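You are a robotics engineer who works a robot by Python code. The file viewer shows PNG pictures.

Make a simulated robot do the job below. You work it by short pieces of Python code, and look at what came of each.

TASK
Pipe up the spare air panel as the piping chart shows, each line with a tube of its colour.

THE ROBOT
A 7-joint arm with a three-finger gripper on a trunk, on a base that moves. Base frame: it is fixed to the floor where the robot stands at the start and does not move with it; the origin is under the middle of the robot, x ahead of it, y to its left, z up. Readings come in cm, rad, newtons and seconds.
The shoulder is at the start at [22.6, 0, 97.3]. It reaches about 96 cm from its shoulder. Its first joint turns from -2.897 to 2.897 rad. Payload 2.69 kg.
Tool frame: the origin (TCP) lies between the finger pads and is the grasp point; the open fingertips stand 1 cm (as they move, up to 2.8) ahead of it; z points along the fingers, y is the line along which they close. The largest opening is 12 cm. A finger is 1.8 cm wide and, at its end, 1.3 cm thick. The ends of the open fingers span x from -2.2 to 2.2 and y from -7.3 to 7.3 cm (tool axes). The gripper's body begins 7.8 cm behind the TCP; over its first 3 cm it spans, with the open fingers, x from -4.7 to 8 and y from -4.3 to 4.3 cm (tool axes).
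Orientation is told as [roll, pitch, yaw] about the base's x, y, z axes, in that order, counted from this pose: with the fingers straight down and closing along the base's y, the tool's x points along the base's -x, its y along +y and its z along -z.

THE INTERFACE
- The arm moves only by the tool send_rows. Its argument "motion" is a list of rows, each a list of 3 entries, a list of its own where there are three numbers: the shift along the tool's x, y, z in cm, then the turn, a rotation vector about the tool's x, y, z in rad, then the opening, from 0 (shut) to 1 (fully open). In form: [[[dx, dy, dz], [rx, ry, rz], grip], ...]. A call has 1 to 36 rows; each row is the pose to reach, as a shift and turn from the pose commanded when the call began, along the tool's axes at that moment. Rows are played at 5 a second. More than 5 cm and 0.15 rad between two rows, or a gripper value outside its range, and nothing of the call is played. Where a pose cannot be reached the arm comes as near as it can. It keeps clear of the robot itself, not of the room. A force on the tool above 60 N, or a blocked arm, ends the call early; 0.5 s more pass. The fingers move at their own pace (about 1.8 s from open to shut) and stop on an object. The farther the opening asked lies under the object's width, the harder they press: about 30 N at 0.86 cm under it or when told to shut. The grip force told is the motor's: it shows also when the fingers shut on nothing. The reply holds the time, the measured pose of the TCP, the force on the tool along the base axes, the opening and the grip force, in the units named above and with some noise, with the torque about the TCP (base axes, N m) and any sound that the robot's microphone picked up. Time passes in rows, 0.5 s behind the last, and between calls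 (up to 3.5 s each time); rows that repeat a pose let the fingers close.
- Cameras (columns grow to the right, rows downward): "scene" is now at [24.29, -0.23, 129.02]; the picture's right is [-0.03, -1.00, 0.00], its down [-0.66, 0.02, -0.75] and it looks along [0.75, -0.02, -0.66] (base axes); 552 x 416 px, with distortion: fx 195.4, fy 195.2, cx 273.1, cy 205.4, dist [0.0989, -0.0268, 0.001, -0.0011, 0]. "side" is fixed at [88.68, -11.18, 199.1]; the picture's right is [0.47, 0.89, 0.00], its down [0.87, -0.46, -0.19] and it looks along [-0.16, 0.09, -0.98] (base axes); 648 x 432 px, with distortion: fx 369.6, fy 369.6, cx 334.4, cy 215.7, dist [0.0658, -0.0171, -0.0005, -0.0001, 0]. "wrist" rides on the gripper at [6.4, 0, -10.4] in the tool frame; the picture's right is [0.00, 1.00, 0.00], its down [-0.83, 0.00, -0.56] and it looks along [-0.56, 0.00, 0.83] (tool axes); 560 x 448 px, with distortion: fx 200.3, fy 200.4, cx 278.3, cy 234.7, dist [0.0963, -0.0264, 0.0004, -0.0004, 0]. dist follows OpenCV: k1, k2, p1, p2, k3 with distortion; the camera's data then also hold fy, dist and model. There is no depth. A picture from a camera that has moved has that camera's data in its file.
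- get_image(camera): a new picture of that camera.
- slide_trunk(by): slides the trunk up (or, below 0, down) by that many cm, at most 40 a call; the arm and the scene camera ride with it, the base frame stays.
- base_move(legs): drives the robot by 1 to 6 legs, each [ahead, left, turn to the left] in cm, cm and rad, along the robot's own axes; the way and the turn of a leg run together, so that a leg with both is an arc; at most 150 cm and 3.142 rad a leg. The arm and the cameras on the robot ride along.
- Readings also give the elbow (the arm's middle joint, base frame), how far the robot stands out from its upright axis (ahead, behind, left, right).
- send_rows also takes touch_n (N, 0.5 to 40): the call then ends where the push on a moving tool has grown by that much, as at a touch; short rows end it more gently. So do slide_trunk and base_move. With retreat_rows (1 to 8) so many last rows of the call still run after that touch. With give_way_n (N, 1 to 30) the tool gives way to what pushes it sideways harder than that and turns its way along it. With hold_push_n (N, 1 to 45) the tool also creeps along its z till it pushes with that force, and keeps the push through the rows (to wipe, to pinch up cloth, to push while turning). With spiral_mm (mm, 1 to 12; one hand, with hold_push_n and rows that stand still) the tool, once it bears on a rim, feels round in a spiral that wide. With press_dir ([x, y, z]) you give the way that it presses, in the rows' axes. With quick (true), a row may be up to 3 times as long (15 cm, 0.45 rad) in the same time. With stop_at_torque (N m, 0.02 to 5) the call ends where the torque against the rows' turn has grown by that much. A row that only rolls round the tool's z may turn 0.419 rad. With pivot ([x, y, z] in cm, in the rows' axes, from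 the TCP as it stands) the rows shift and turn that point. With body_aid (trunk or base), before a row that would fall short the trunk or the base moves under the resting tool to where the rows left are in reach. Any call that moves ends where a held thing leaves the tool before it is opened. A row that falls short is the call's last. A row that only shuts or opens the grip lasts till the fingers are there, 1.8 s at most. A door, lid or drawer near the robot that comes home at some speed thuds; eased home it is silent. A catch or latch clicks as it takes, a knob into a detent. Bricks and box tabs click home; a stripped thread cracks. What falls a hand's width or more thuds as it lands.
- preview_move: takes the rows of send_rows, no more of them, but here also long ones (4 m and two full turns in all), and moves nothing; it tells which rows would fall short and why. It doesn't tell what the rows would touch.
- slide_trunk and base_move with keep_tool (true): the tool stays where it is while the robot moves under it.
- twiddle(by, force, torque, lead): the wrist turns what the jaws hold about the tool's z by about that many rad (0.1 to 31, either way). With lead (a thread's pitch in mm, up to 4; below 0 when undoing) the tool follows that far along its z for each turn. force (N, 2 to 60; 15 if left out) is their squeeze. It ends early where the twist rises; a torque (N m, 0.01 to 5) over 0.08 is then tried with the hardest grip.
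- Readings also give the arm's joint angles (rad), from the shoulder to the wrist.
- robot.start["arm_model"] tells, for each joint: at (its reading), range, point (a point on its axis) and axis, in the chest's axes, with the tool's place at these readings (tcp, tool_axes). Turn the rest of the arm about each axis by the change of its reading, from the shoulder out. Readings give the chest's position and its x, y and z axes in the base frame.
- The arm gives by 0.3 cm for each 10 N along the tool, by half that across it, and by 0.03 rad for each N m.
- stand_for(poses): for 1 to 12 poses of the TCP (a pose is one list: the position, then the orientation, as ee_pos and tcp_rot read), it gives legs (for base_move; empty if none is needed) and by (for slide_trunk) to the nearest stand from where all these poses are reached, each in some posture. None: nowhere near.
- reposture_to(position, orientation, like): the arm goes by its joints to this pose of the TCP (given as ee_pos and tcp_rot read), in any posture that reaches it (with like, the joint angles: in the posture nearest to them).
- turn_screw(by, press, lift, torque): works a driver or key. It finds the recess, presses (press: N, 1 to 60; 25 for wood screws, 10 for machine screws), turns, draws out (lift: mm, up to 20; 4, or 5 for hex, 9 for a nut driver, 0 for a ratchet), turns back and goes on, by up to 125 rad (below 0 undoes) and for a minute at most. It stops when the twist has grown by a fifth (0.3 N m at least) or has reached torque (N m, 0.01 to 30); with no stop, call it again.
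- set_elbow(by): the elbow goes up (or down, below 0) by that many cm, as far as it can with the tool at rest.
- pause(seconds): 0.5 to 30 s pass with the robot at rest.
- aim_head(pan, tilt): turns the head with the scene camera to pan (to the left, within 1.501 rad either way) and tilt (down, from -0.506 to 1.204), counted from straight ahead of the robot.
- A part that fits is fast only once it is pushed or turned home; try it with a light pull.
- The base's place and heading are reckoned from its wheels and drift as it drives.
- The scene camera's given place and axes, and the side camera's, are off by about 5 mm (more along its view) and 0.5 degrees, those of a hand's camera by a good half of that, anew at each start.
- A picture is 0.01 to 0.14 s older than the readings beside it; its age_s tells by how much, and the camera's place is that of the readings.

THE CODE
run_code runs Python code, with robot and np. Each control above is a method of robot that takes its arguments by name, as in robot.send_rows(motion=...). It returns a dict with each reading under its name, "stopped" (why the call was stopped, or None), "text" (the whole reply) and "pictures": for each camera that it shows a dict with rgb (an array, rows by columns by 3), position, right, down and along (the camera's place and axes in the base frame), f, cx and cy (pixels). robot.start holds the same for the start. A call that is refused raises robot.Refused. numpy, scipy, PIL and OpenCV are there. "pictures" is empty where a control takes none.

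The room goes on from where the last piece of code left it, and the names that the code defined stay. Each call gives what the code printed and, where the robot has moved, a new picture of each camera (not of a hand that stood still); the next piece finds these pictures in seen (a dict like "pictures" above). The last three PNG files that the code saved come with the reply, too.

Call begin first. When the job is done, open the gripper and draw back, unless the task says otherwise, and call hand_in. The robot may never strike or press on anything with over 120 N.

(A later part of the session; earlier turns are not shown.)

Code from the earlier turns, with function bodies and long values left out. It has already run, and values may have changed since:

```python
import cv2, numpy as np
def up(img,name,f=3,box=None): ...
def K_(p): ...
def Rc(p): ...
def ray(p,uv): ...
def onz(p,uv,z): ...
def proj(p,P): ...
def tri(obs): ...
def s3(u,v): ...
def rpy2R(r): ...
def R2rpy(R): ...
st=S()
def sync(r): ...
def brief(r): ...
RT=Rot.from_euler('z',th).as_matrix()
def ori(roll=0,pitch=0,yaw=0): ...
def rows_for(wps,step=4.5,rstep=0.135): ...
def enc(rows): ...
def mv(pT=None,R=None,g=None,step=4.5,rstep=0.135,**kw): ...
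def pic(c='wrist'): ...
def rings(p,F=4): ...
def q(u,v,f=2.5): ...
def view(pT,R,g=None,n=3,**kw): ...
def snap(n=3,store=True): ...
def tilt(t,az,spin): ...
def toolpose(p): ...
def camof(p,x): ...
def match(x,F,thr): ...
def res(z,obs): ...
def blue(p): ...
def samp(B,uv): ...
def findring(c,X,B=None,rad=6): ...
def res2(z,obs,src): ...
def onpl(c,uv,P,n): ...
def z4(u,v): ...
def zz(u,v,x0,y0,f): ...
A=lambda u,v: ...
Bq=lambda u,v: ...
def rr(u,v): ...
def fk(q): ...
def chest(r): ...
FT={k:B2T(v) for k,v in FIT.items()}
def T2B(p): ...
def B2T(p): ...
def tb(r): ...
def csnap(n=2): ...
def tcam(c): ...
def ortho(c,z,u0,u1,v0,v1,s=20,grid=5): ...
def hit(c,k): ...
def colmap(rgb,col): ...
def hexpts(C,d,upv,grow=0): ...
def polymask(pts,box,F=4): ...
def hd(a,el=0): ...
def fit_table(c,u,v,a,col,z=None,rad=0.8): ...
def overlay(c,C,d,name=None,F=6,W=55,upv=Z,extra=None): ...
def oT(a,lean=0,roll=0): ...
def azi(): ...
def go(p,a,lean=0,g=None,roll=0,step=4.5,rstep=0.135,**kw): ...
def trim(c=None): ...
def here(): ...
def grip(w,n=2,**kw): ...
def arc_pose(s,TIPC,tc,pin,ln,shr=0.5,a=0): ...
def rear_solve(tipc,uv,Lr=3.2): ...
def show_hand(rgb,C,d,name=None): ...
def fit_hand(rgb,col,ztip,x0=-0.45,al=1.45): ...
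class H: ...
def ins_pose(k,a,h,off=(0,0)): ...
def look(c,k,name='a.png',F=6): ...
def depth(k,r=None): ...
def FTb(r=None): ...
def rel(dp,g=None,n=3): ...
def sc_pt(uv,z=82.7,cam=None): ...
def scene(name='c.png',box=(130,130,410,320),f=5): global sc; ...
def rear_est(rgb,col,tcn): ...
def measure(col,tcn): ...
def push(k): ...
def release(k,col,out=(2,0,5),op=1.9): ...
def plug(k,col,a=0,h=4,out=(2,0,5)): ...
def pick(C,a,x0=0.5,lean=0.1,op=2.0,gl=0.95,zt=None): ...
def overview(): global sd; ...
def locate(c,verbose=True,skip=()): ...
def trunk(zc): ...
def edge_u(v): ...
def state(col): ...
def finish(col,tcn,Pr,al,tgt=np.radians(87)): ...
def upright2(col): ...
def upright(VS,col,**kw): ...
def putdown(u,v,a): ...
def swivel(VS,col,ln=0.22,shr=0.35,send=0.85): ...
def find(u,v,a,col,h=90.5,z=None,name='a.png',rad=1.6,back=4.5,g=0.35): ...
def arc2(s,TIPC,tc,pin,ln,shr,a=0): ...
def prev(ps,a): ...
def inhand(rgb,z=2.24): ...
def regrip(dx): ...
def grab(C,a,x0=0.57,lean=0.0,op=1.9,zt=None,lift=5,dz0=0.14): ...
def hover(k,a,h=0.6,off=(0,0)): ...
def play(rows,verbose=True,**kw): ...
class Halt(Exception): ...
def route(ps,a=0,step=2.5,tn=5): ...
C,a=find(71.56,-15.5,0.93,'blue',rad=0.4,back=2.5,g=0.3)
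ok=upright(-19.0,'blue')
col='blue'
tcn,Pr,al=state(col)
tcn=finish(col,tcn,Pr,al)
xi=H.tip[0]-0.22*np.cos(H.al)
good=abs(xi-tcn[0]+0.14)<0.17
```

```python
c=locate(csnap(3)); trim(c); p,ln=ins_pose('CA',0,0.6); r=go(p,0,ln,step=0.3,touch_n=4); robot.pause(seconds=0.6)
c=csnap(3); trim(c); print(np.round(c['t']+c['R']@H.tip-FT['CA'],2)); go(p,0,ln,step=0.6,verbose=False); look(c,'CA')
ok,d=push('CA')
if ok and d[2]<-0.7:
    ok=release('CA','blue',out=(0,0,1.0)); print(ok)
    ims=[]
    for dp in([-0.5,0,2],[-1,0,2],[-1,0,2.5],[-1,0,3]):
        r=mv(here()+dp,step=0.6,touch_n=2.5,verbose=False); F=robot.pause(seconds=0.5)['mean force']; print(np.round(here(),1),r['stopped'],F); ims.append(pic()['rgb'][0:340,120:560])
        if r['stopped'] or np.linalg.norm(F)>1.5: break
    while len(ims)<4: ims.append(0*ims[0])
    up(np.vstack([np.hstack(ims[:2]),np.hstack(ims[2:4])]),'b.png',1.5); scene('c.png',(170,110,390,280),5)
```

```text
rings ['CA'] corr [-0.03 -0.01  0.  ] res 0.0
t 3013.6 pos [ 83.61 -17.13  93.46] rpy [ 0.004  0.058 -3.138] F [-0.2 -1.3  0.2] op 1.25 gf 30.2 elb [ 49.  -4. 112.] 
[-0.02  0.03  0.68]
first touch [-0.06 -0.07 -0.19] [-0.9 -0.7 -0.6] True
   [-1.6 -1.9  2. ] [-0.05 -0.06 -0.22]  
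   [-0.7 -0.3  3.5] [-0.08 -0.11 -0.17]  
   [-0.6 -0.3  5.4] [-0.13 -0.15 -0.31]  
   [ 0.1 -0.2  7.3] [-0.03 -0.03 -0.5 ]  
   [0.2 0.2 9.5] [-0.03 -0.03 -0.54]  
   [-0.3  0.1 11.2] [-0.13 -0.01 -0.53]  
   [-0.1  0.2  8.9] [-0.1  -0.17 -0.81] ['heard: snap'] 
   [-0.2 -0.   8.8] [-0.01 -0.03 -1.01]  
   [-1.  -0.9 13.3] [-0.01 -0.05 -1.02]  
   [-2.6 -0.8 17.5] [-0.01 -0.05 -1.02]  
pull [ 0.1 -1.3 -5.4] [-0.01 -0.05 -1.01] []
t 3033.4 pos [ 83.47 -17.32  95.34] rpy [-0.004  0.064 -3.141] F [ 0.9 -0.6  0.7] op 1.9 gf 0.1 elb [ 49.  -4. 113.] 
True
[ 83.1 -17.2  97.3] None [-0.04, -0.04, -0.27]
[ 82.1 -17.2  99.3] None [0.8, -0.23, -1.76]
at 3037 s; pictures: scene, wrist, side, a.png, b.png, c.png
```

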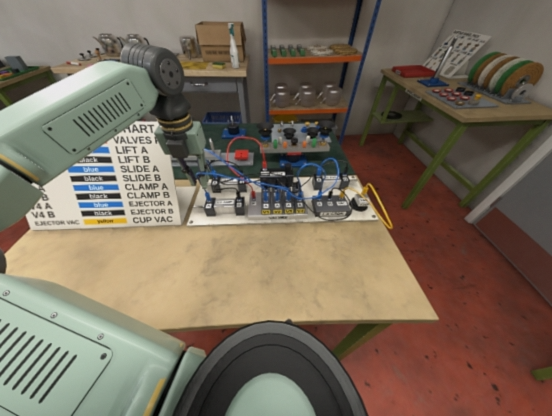

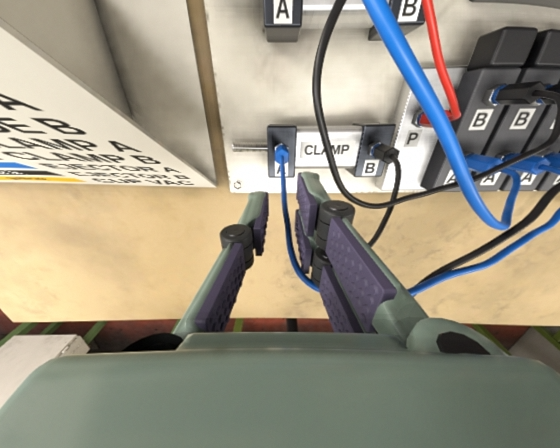

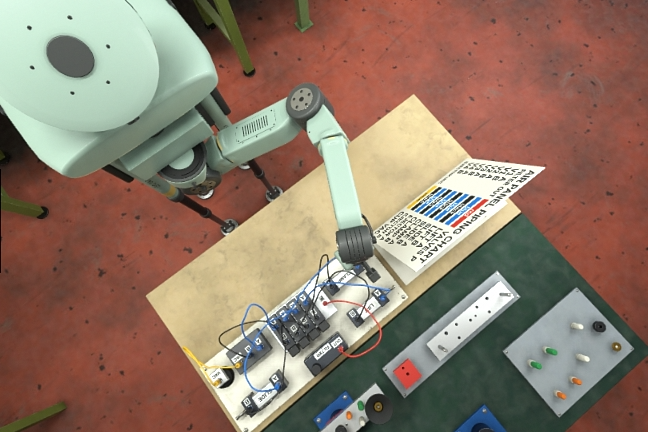

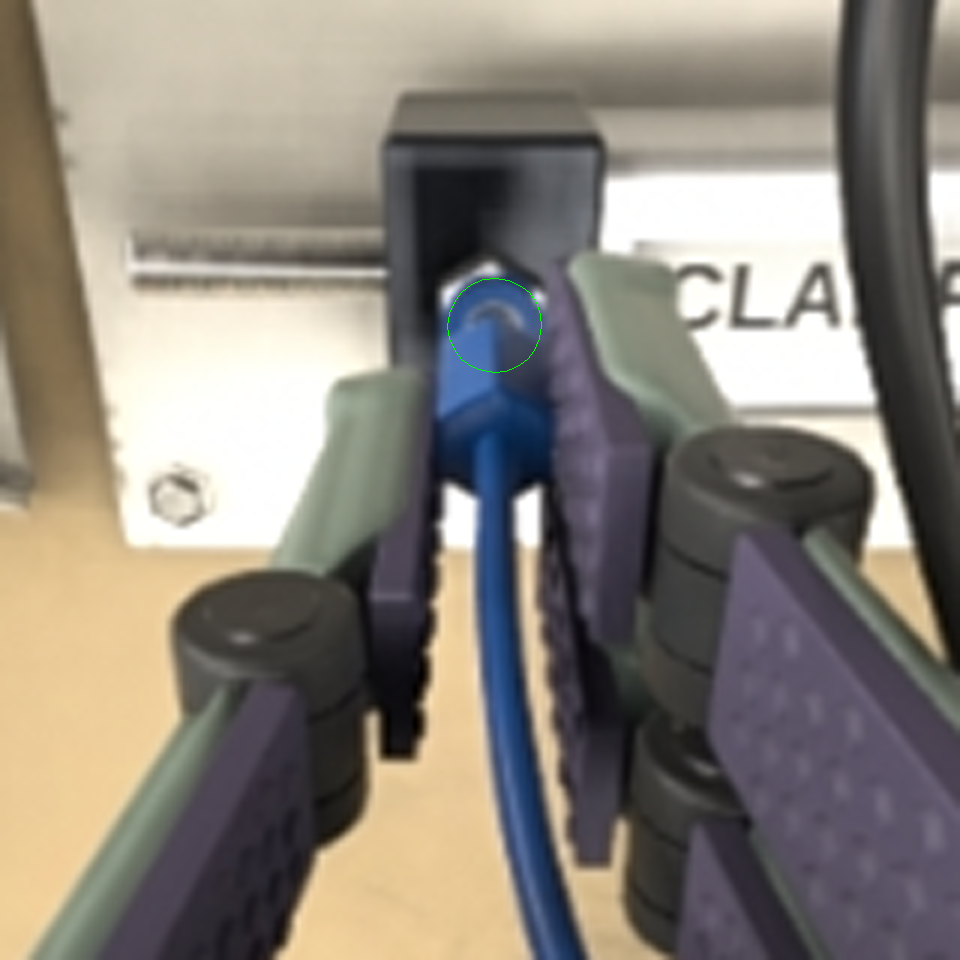

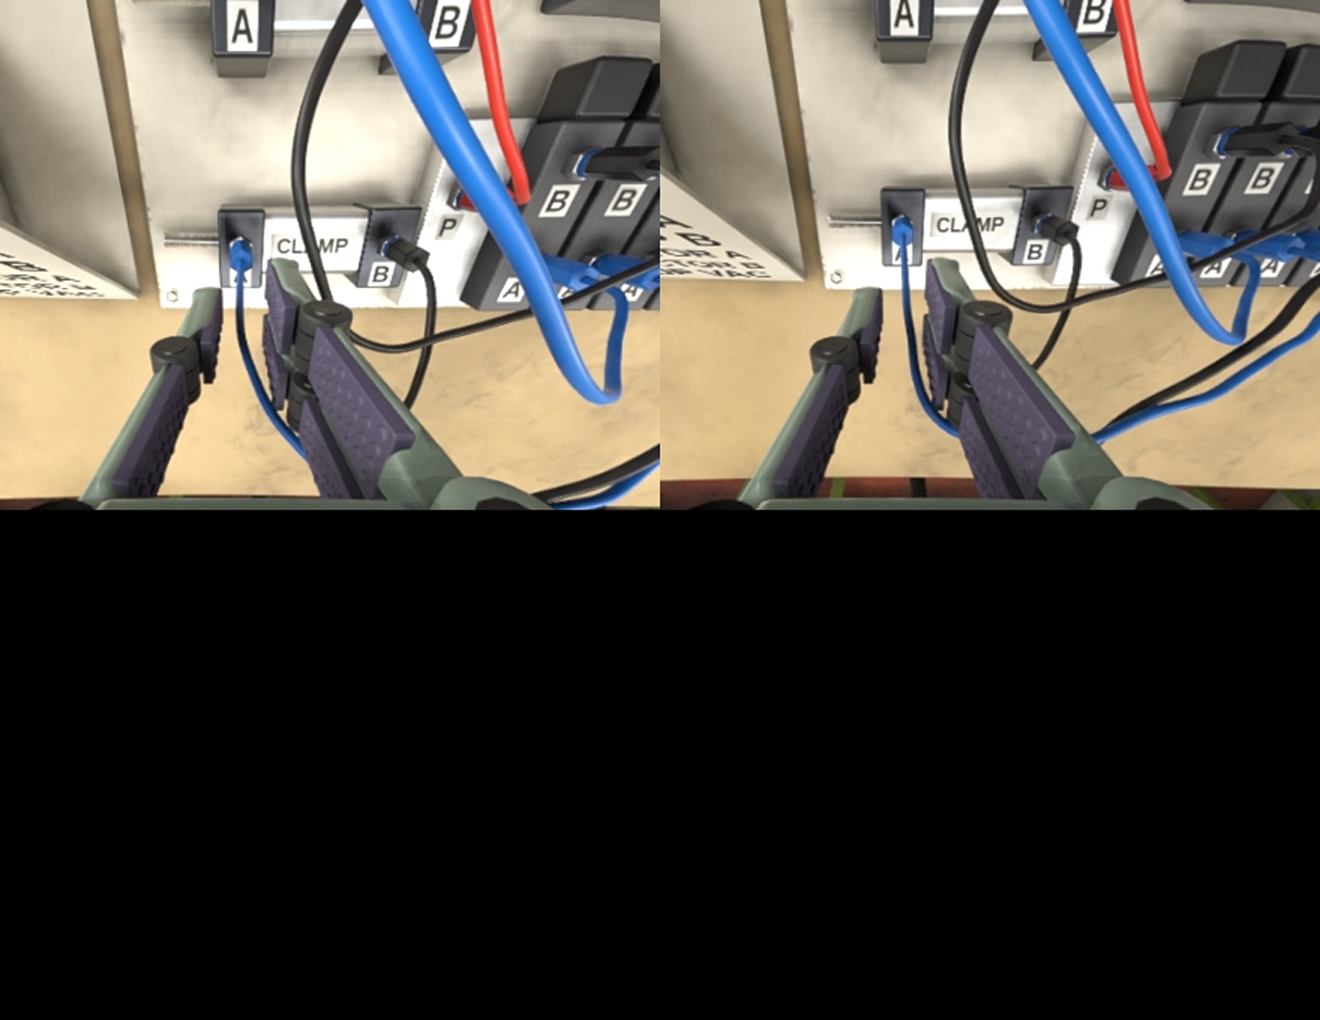

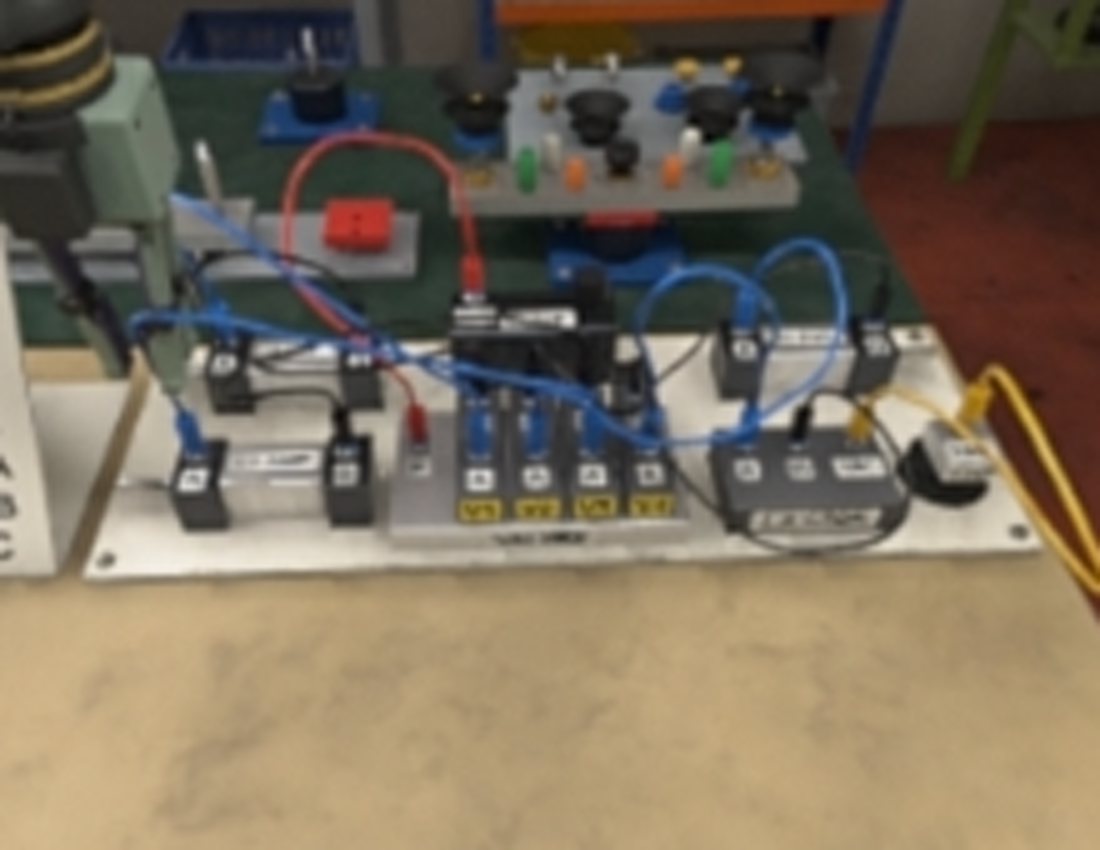

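```python
import inspect
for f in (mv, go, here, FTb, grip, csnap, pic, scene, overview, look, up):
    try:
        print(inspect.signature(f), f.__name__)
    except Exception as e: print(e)
print(here())
r=robot.pause(seconds=0.5)
print(r['text'])
from PIL import Image
for c in ('wrist','side','scene'):
    p=robot.get_image(camera=c)['pictures'][c]
    im=Image.fromarray(p['rgb'])
    if c=='wrist': im=im.resize((im.width*2,im.height*2),Image.LANCZOS)
    elif c=='side': im=im.crop((220,100,460,330)).resize((1200,1150),Image.LANCZOS)
    else: im=im.crop((220,130,440,330)).resize((1100,1000),Image.LANCZOS)
    im.save(f'{c}_now.png')
```

```text
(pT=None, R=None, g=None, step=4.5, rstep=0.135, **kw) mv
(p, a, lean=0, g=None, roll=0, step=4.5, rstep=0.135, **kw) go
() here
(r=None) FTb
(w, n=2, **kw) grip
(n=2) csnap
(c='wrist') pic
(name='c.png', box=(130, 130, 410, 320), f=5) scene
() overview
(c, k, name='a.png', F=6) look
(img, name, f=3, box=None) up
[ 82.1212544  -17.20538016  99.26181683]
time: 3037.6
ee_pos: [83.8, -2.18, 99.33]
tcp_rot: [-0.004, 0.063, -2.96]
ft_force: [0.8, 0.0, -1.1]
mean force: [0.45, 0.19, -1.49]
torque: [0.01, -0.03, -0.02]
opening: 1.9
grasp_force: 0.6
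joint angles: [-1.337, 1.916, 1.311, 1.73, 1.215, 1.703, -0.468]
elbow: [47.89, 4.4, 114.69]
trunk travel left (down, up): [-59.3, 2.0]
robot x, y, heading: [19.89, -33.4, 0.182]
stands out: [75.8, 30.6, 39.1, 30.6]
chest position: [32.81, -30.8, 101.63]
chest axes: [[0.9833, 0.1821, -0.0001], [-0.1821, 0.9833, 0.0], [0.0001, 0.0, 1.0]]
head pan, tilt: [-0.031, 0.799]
at 3038 s; pictures: scene, wrist, side, wrist_now.png, side_now.png, scene_now.png
```

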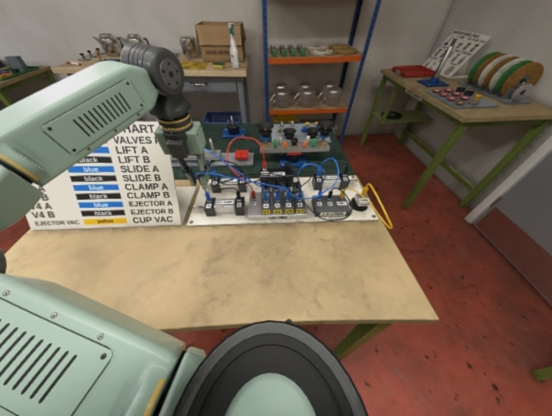

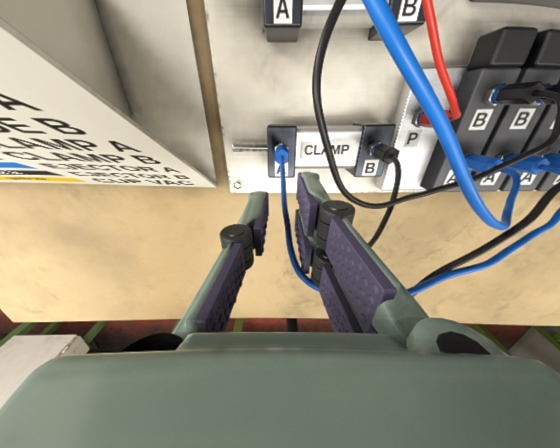

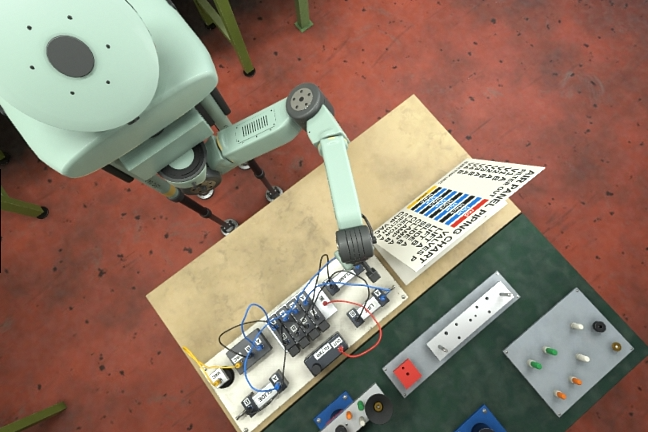

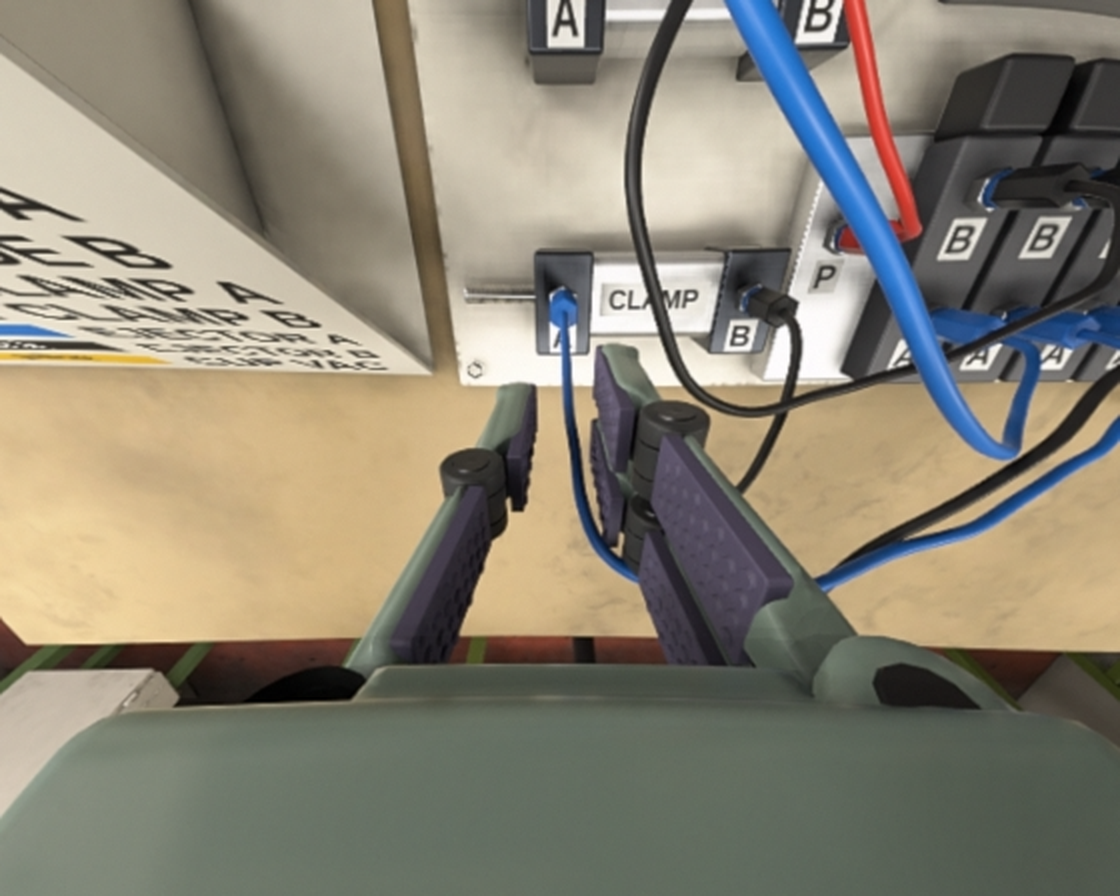

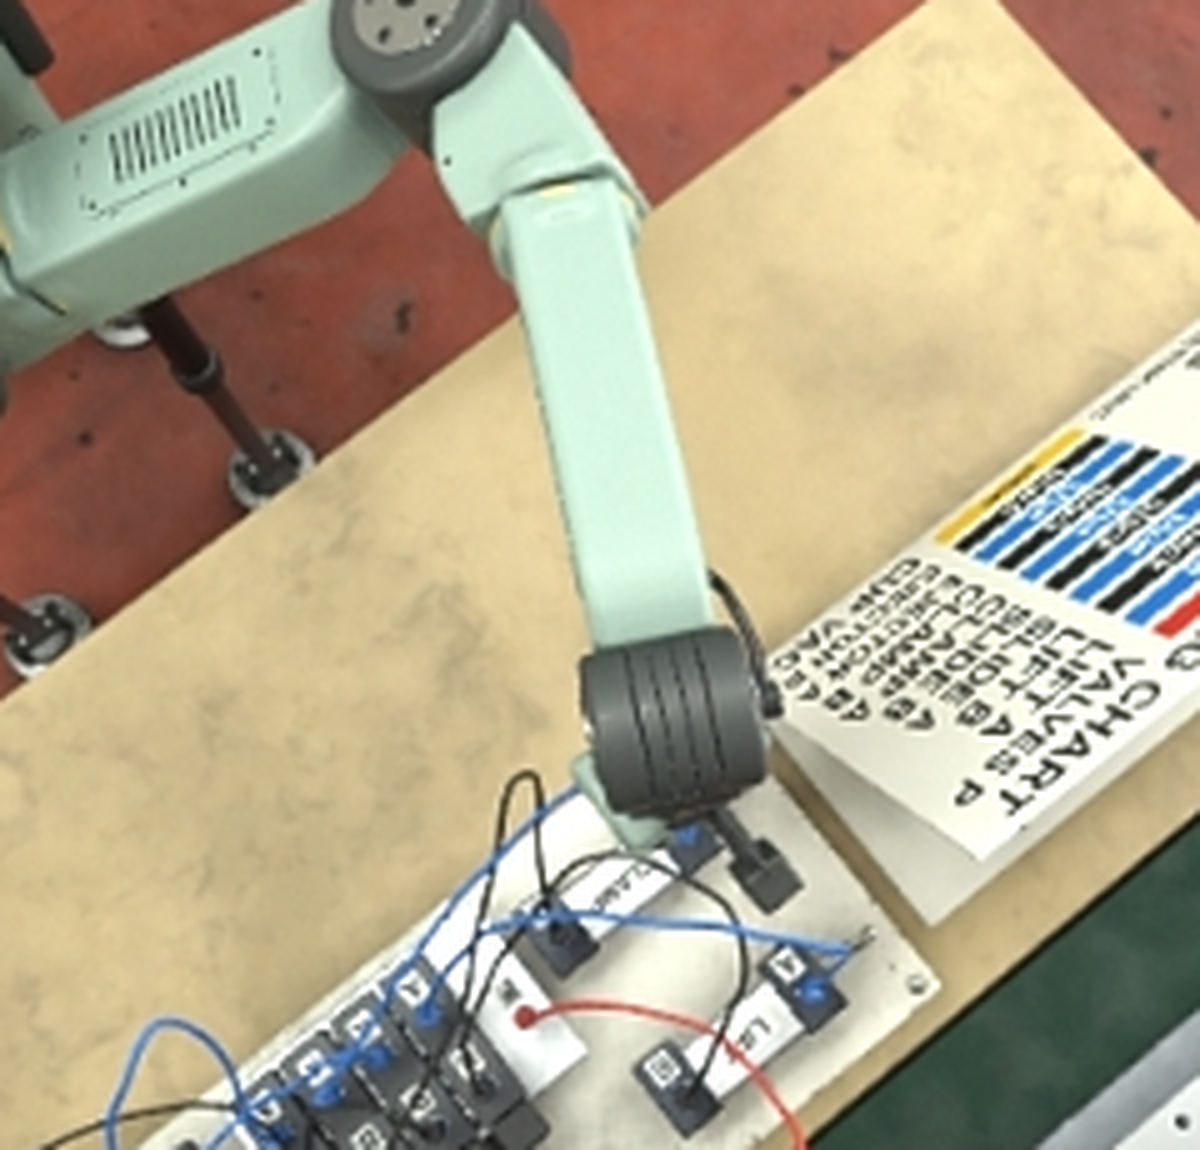

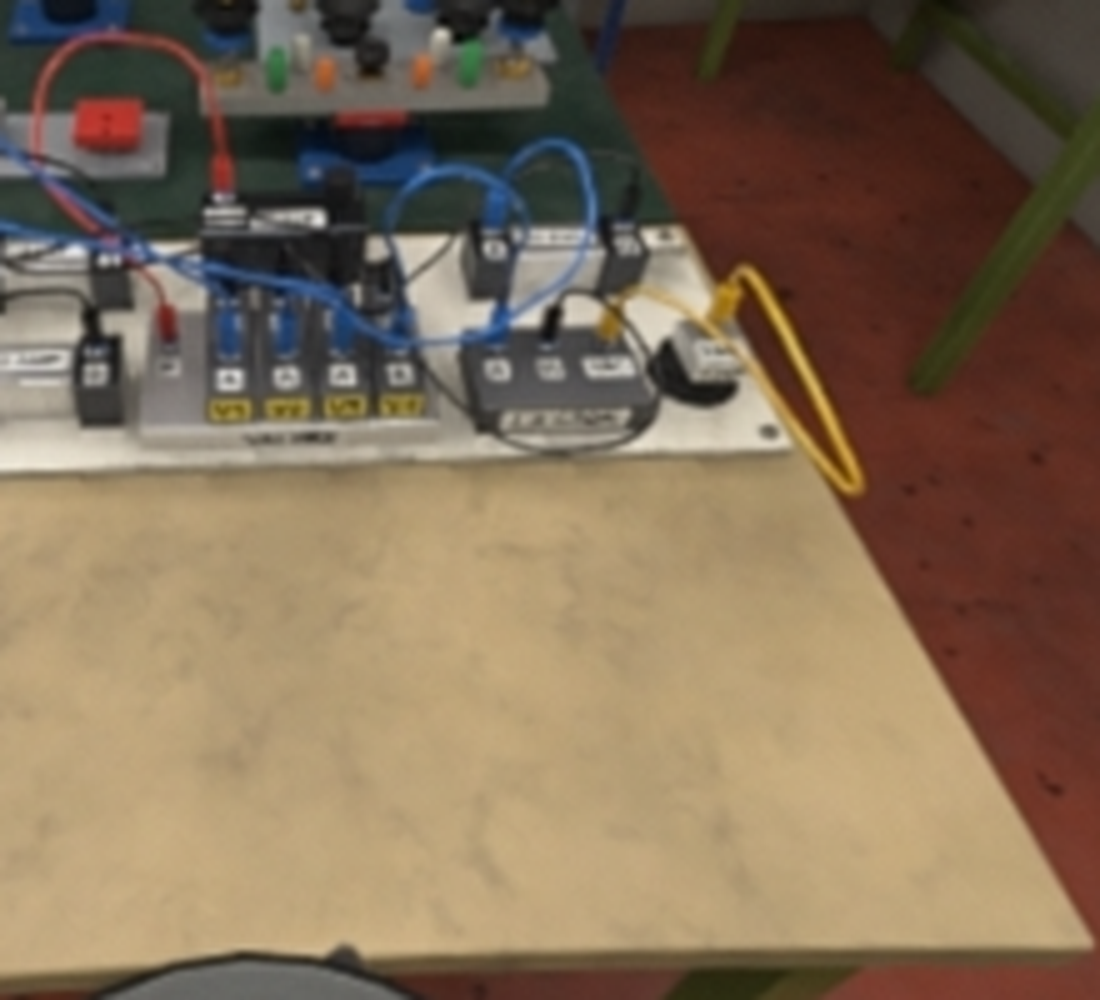

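```python
p=robot.get_image(camera='scene')['pictures']['scene']
Image.fromarray(p['rgb']).crop((160,120,280,220)).resize((1200,1000),Image.BICUBIC).save('a.png')
p=robot.get_image(camera='wrist')['pictures']['wrist']
Image.fromarray(p['rgb']).crop((230,130,480,340)).resize((1250,1050),Image.BICUBIC).save('b.png')
```

```text
at 3038 s; pictures: a.png, b.png
```

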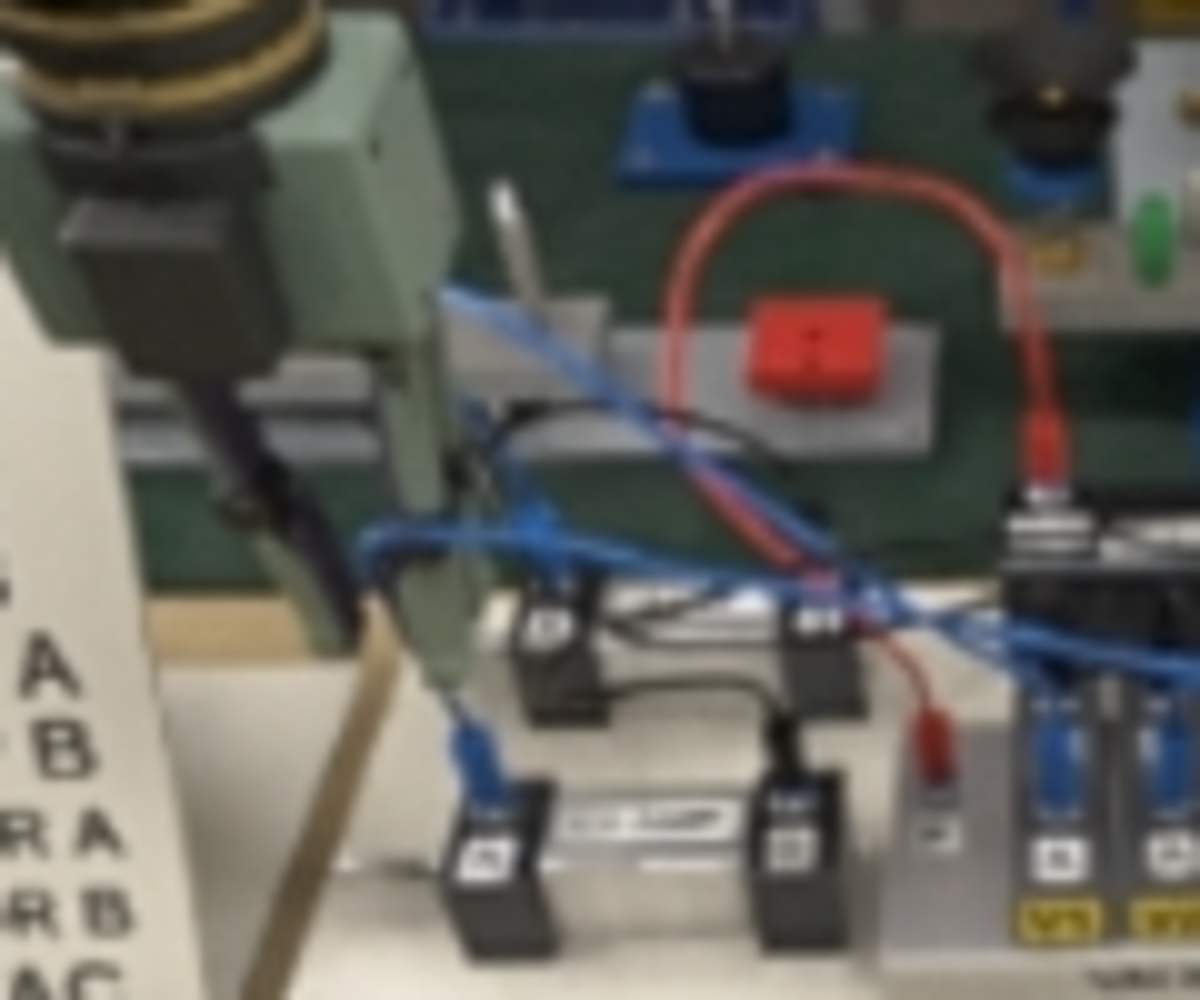

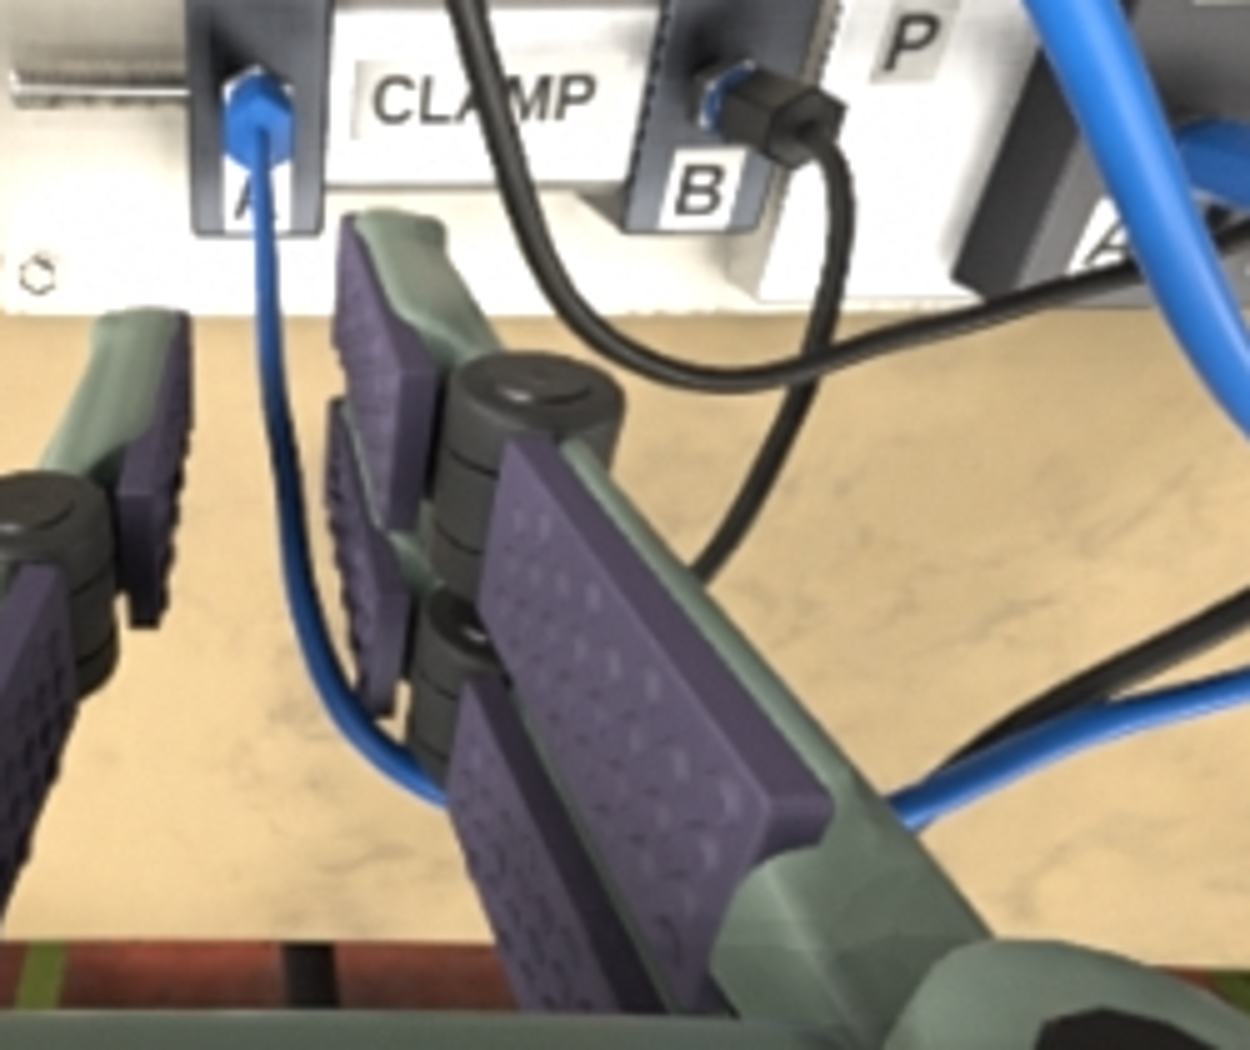

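```python
def mf():
    r=robot.pause(seconds=0.6); return np.round(RT.T@np.array(r['mean force']),2)
print(mf())
r=mv(here()+np.array([1.5,0,-0.6]),step=0.5,touch_n=2.5)
print(here(), r['stopped'], mf(), mf())
p=robot.get_image(camera='scene')['pictures']['scene']
Image.fromarray(p['rgb']).crop((160,120,280,220)).resize((1200,1000),Image.BICUBIC).save('a.png')
p=robot.get_image(camera='wrist')['pictures']['wrist']
Image.fromarray(p['rgb']).crop((230,130,480,340)).resize((1250,1050),Image.BICUBIC).save('b.png')
```

```text
[ 0.52 -0.31 -1.3 ]
t 3039.4 pos [ 83.61 -17.38  98.75] rpy [-0.005  0.061 -3.14 ] F [0.6 0.5 0.3] op 1.9 gf 0.1 elb [ 49.  -5. 115.] 
[ 83.6212544  -17.20538016  98.66181683] None [-0.13 -0.36 -0.49] [ 0.22 -0.08  0.02]
at 3041 s; pictures: scene, wrist, side, a.png, b.png
```

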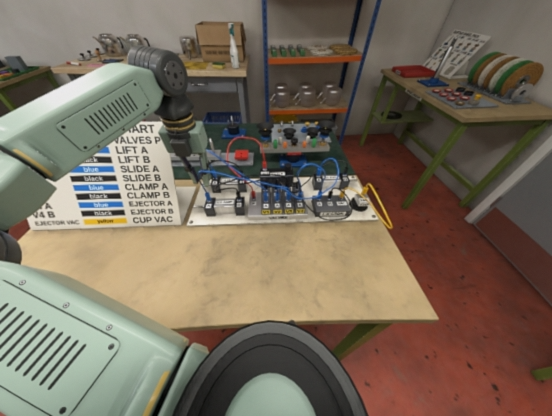

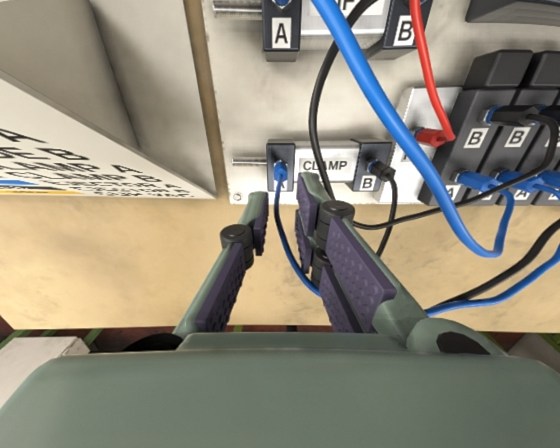

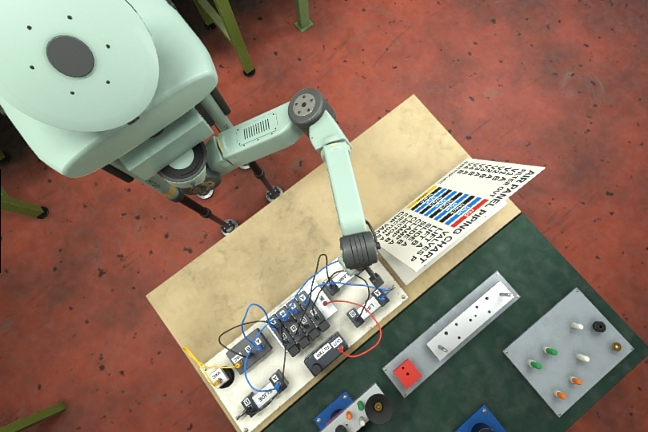

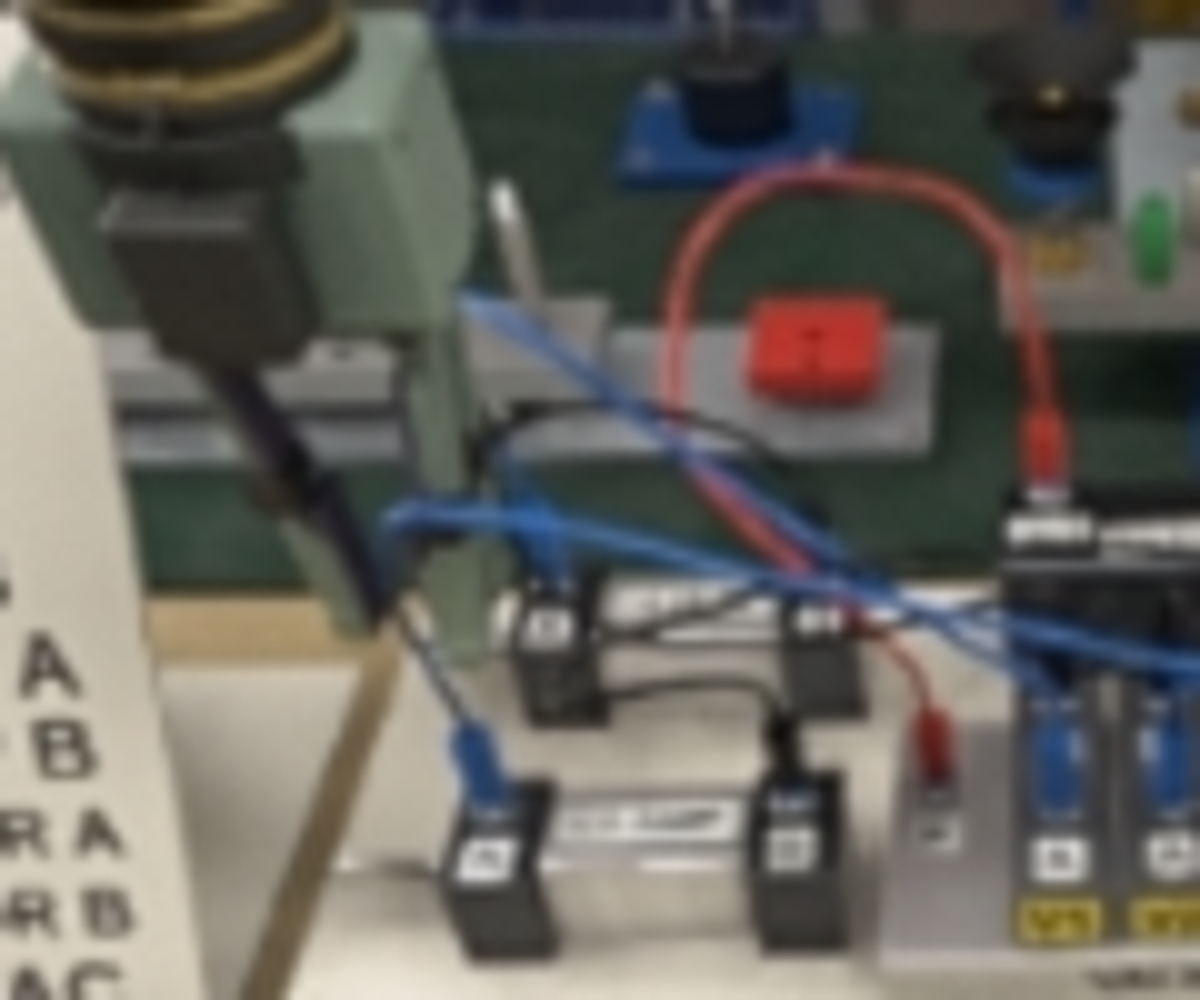

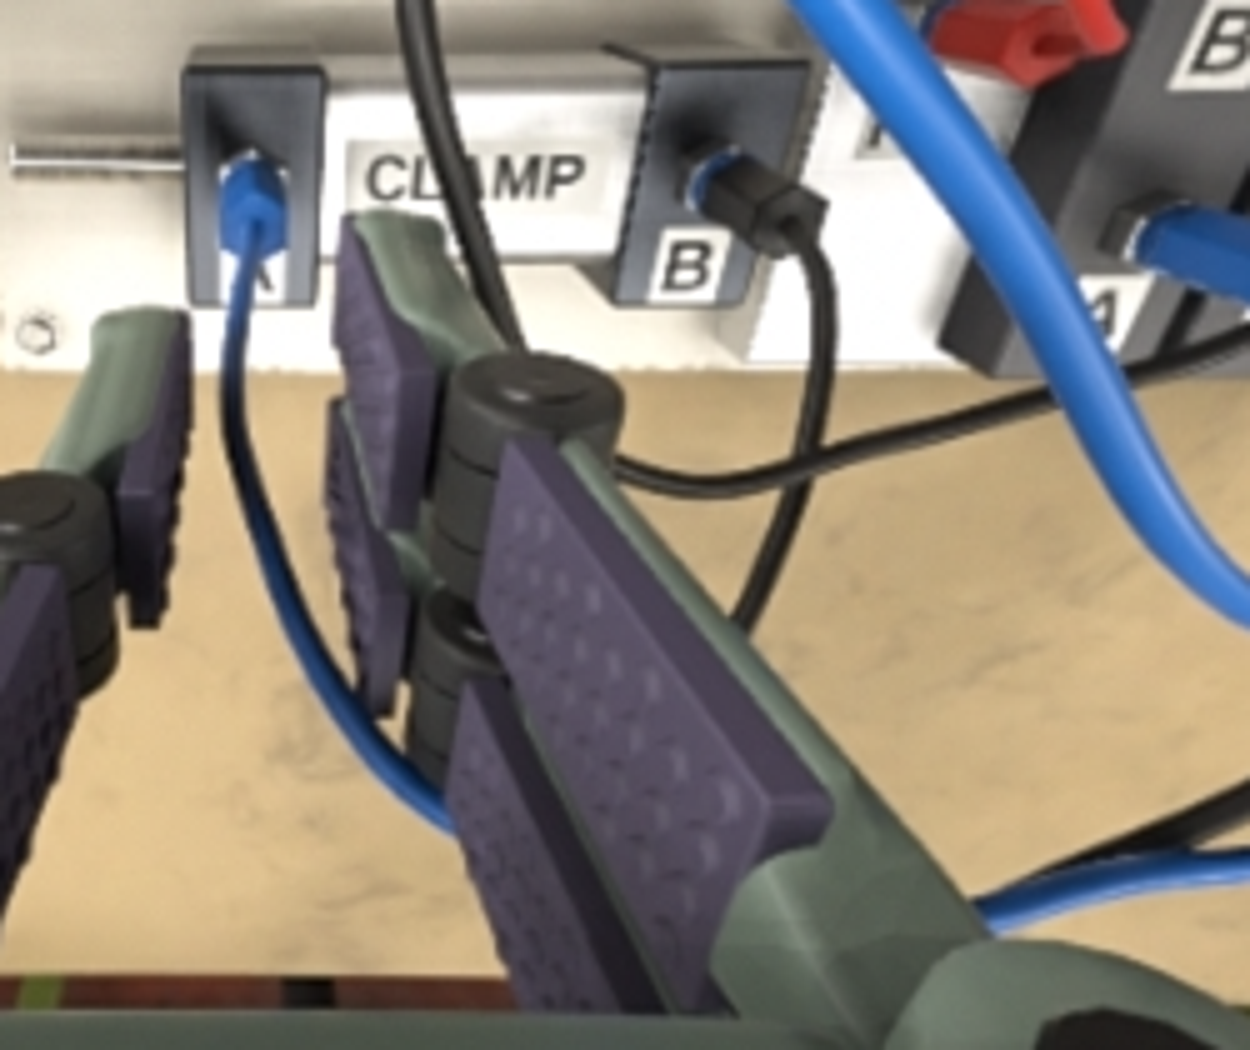

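```python
def two():
    p=robot.get_image(camera='scene')['pictures']['scene']
    Image.fromarray(p['rgb']).crop((160,120,280,220)).resize((1080,900),Image.BICUBIC).save('a.png')
    p=robot.get_image(camera='wrist')['pictures']['wrist']
    Image.fromarray(p['rgb']).crop((220,130,480,350)).resize((1040,880),Image.BICUBIC).save('b.png')
r=mv(here()+np.array([2.0,-0.3,0]),step=0.5,touch_n=2.5)
print(here(), r['stopped'], mf(), mf())
two()
```

```text
t 3042.1 pos [ 85.59 -17.59  98.63] rpy [-0.005  0.061 -3.14 ] F [ 0.4  0.5 -0.2] op 1.9 gf 0.0 elb [ 51.  -5. 114.] 
[ 85.6212544  -17.50538016  98.66181683] None [-0.11  0.45 -0.13] [0.15 0.23 0.2 ]
at 3044 s; pictures: scene, wrist, side, a.png, b.png
```

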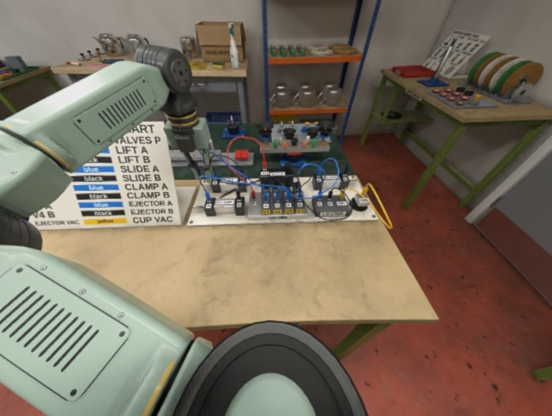

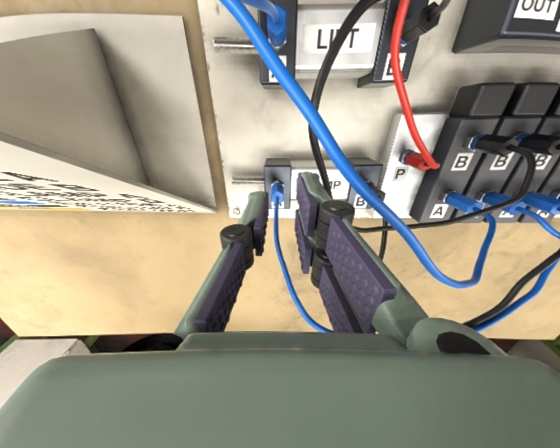

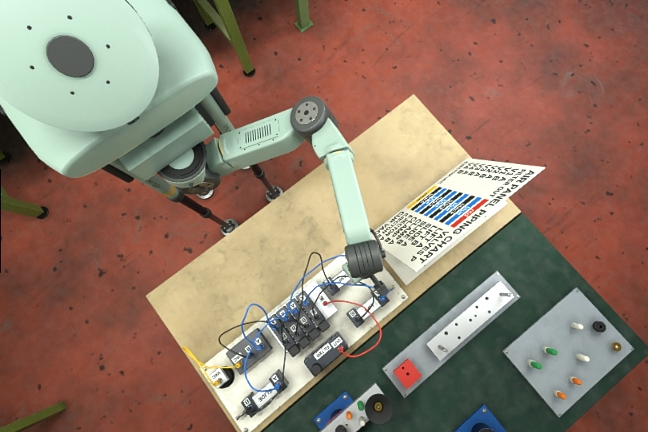

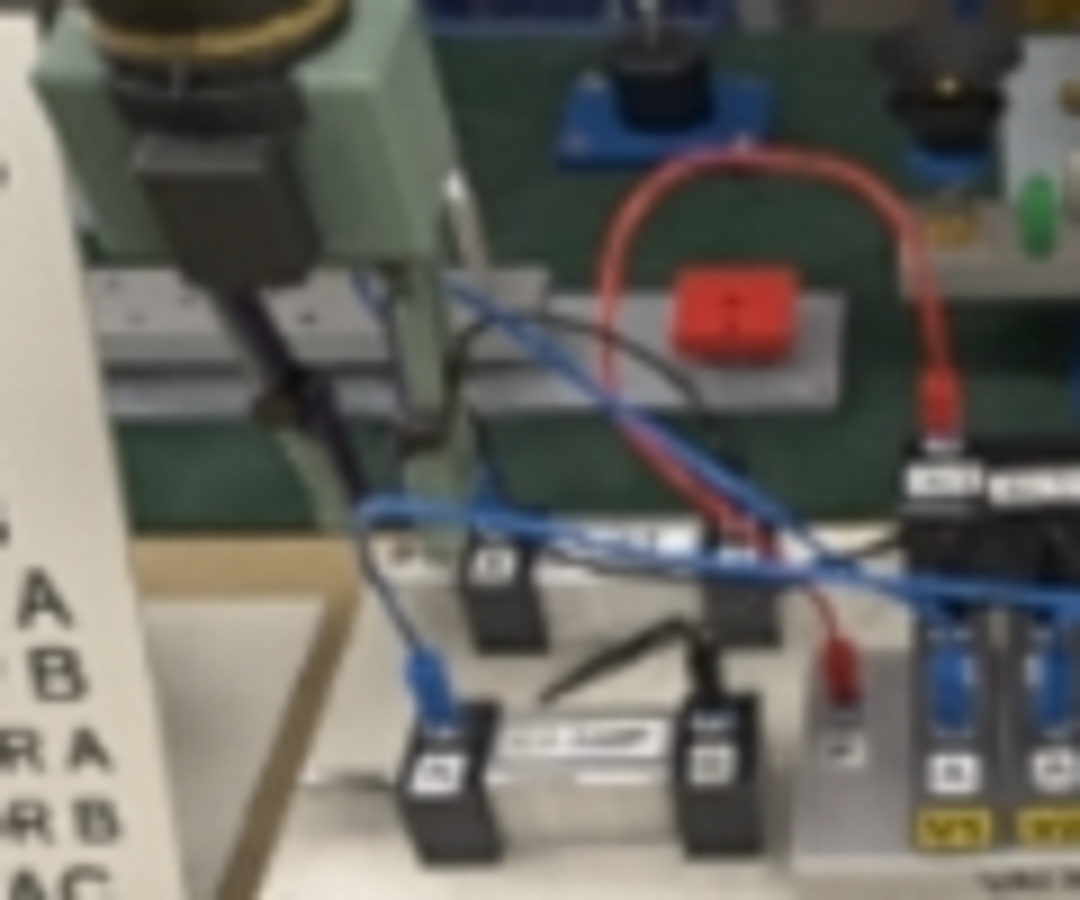

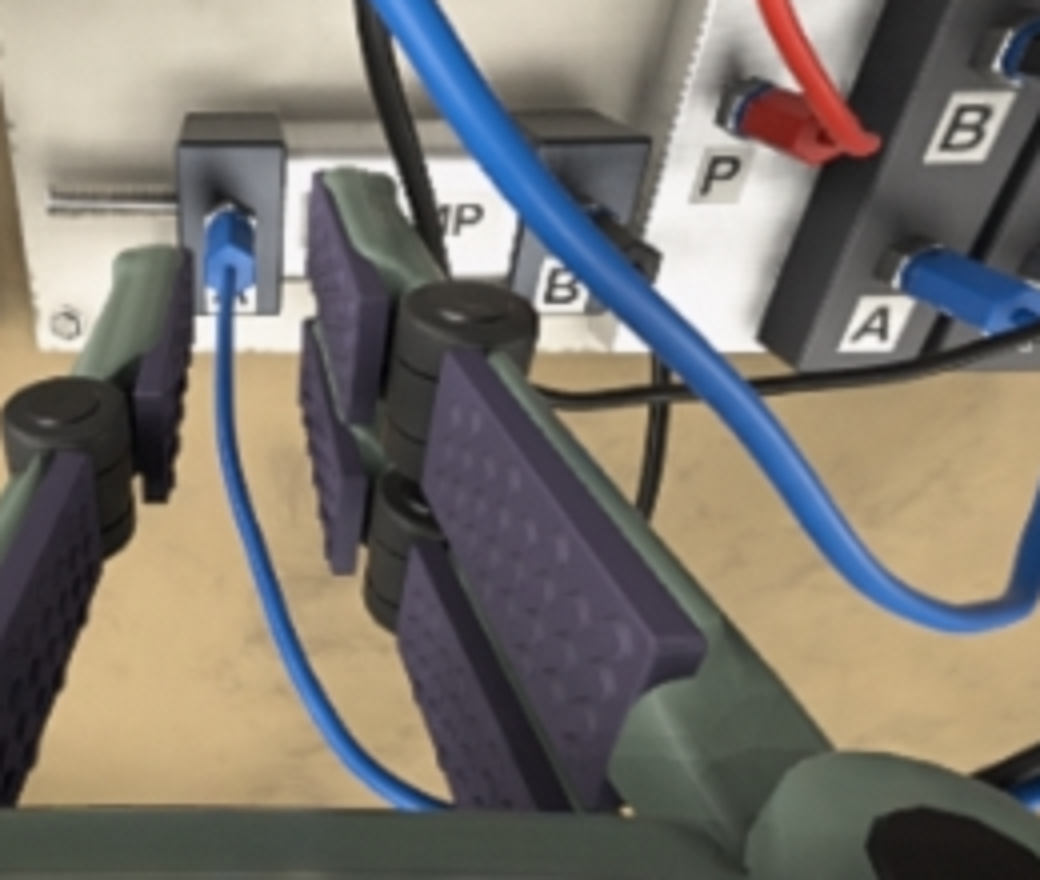

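```python
for i in range(3):
    r=mv(here()+np.array([0,0.15,1.3]),step=0.6,touch_n=2.5)
    f=mf(); print(here(), r['stopped'], f)
    if r['stopped'] or np.linalg.norm(f)>1.1: break
two()
```

```text
t 3044.6 pos [ 85.57 -17.51  99.88] rpy [-0.006  0.062 -3.14 ] F [ 0.1 -0.7  0.8] op 1.9 gf 0.1 elb [ 51.  -6. 115.] 
[ 85.6212544  -17.35538016  99.96181683] None [-0.11  0.09 -0.19]
t 3046.2 pos [ 85.61 -17.36 101.26] rpy [-0.004  0.063 -3.139] F [ 0.2 -0.2  0.3] op 1.9 gf 0.2 elb [ 51.  -6. 115.] 
[ 85.6212544  -17.20538016 101.26181683] None [ 0.28 -0.14  0.28]
t 3047.9 pos [ 85.48 -17.06 102.55] rpy [-0.006  0.062 -3.14 ] F [-0.8 -0.2  0.6] op 1.9 gf 0.1 elb [ 51.  -6. 116.] 
[ 85.6212544  -17.05538016 102.56181683] None [-0.16  0.17  0.14]
at 3049 s; pictures: scene, wrist, side, a.png, b.png
```

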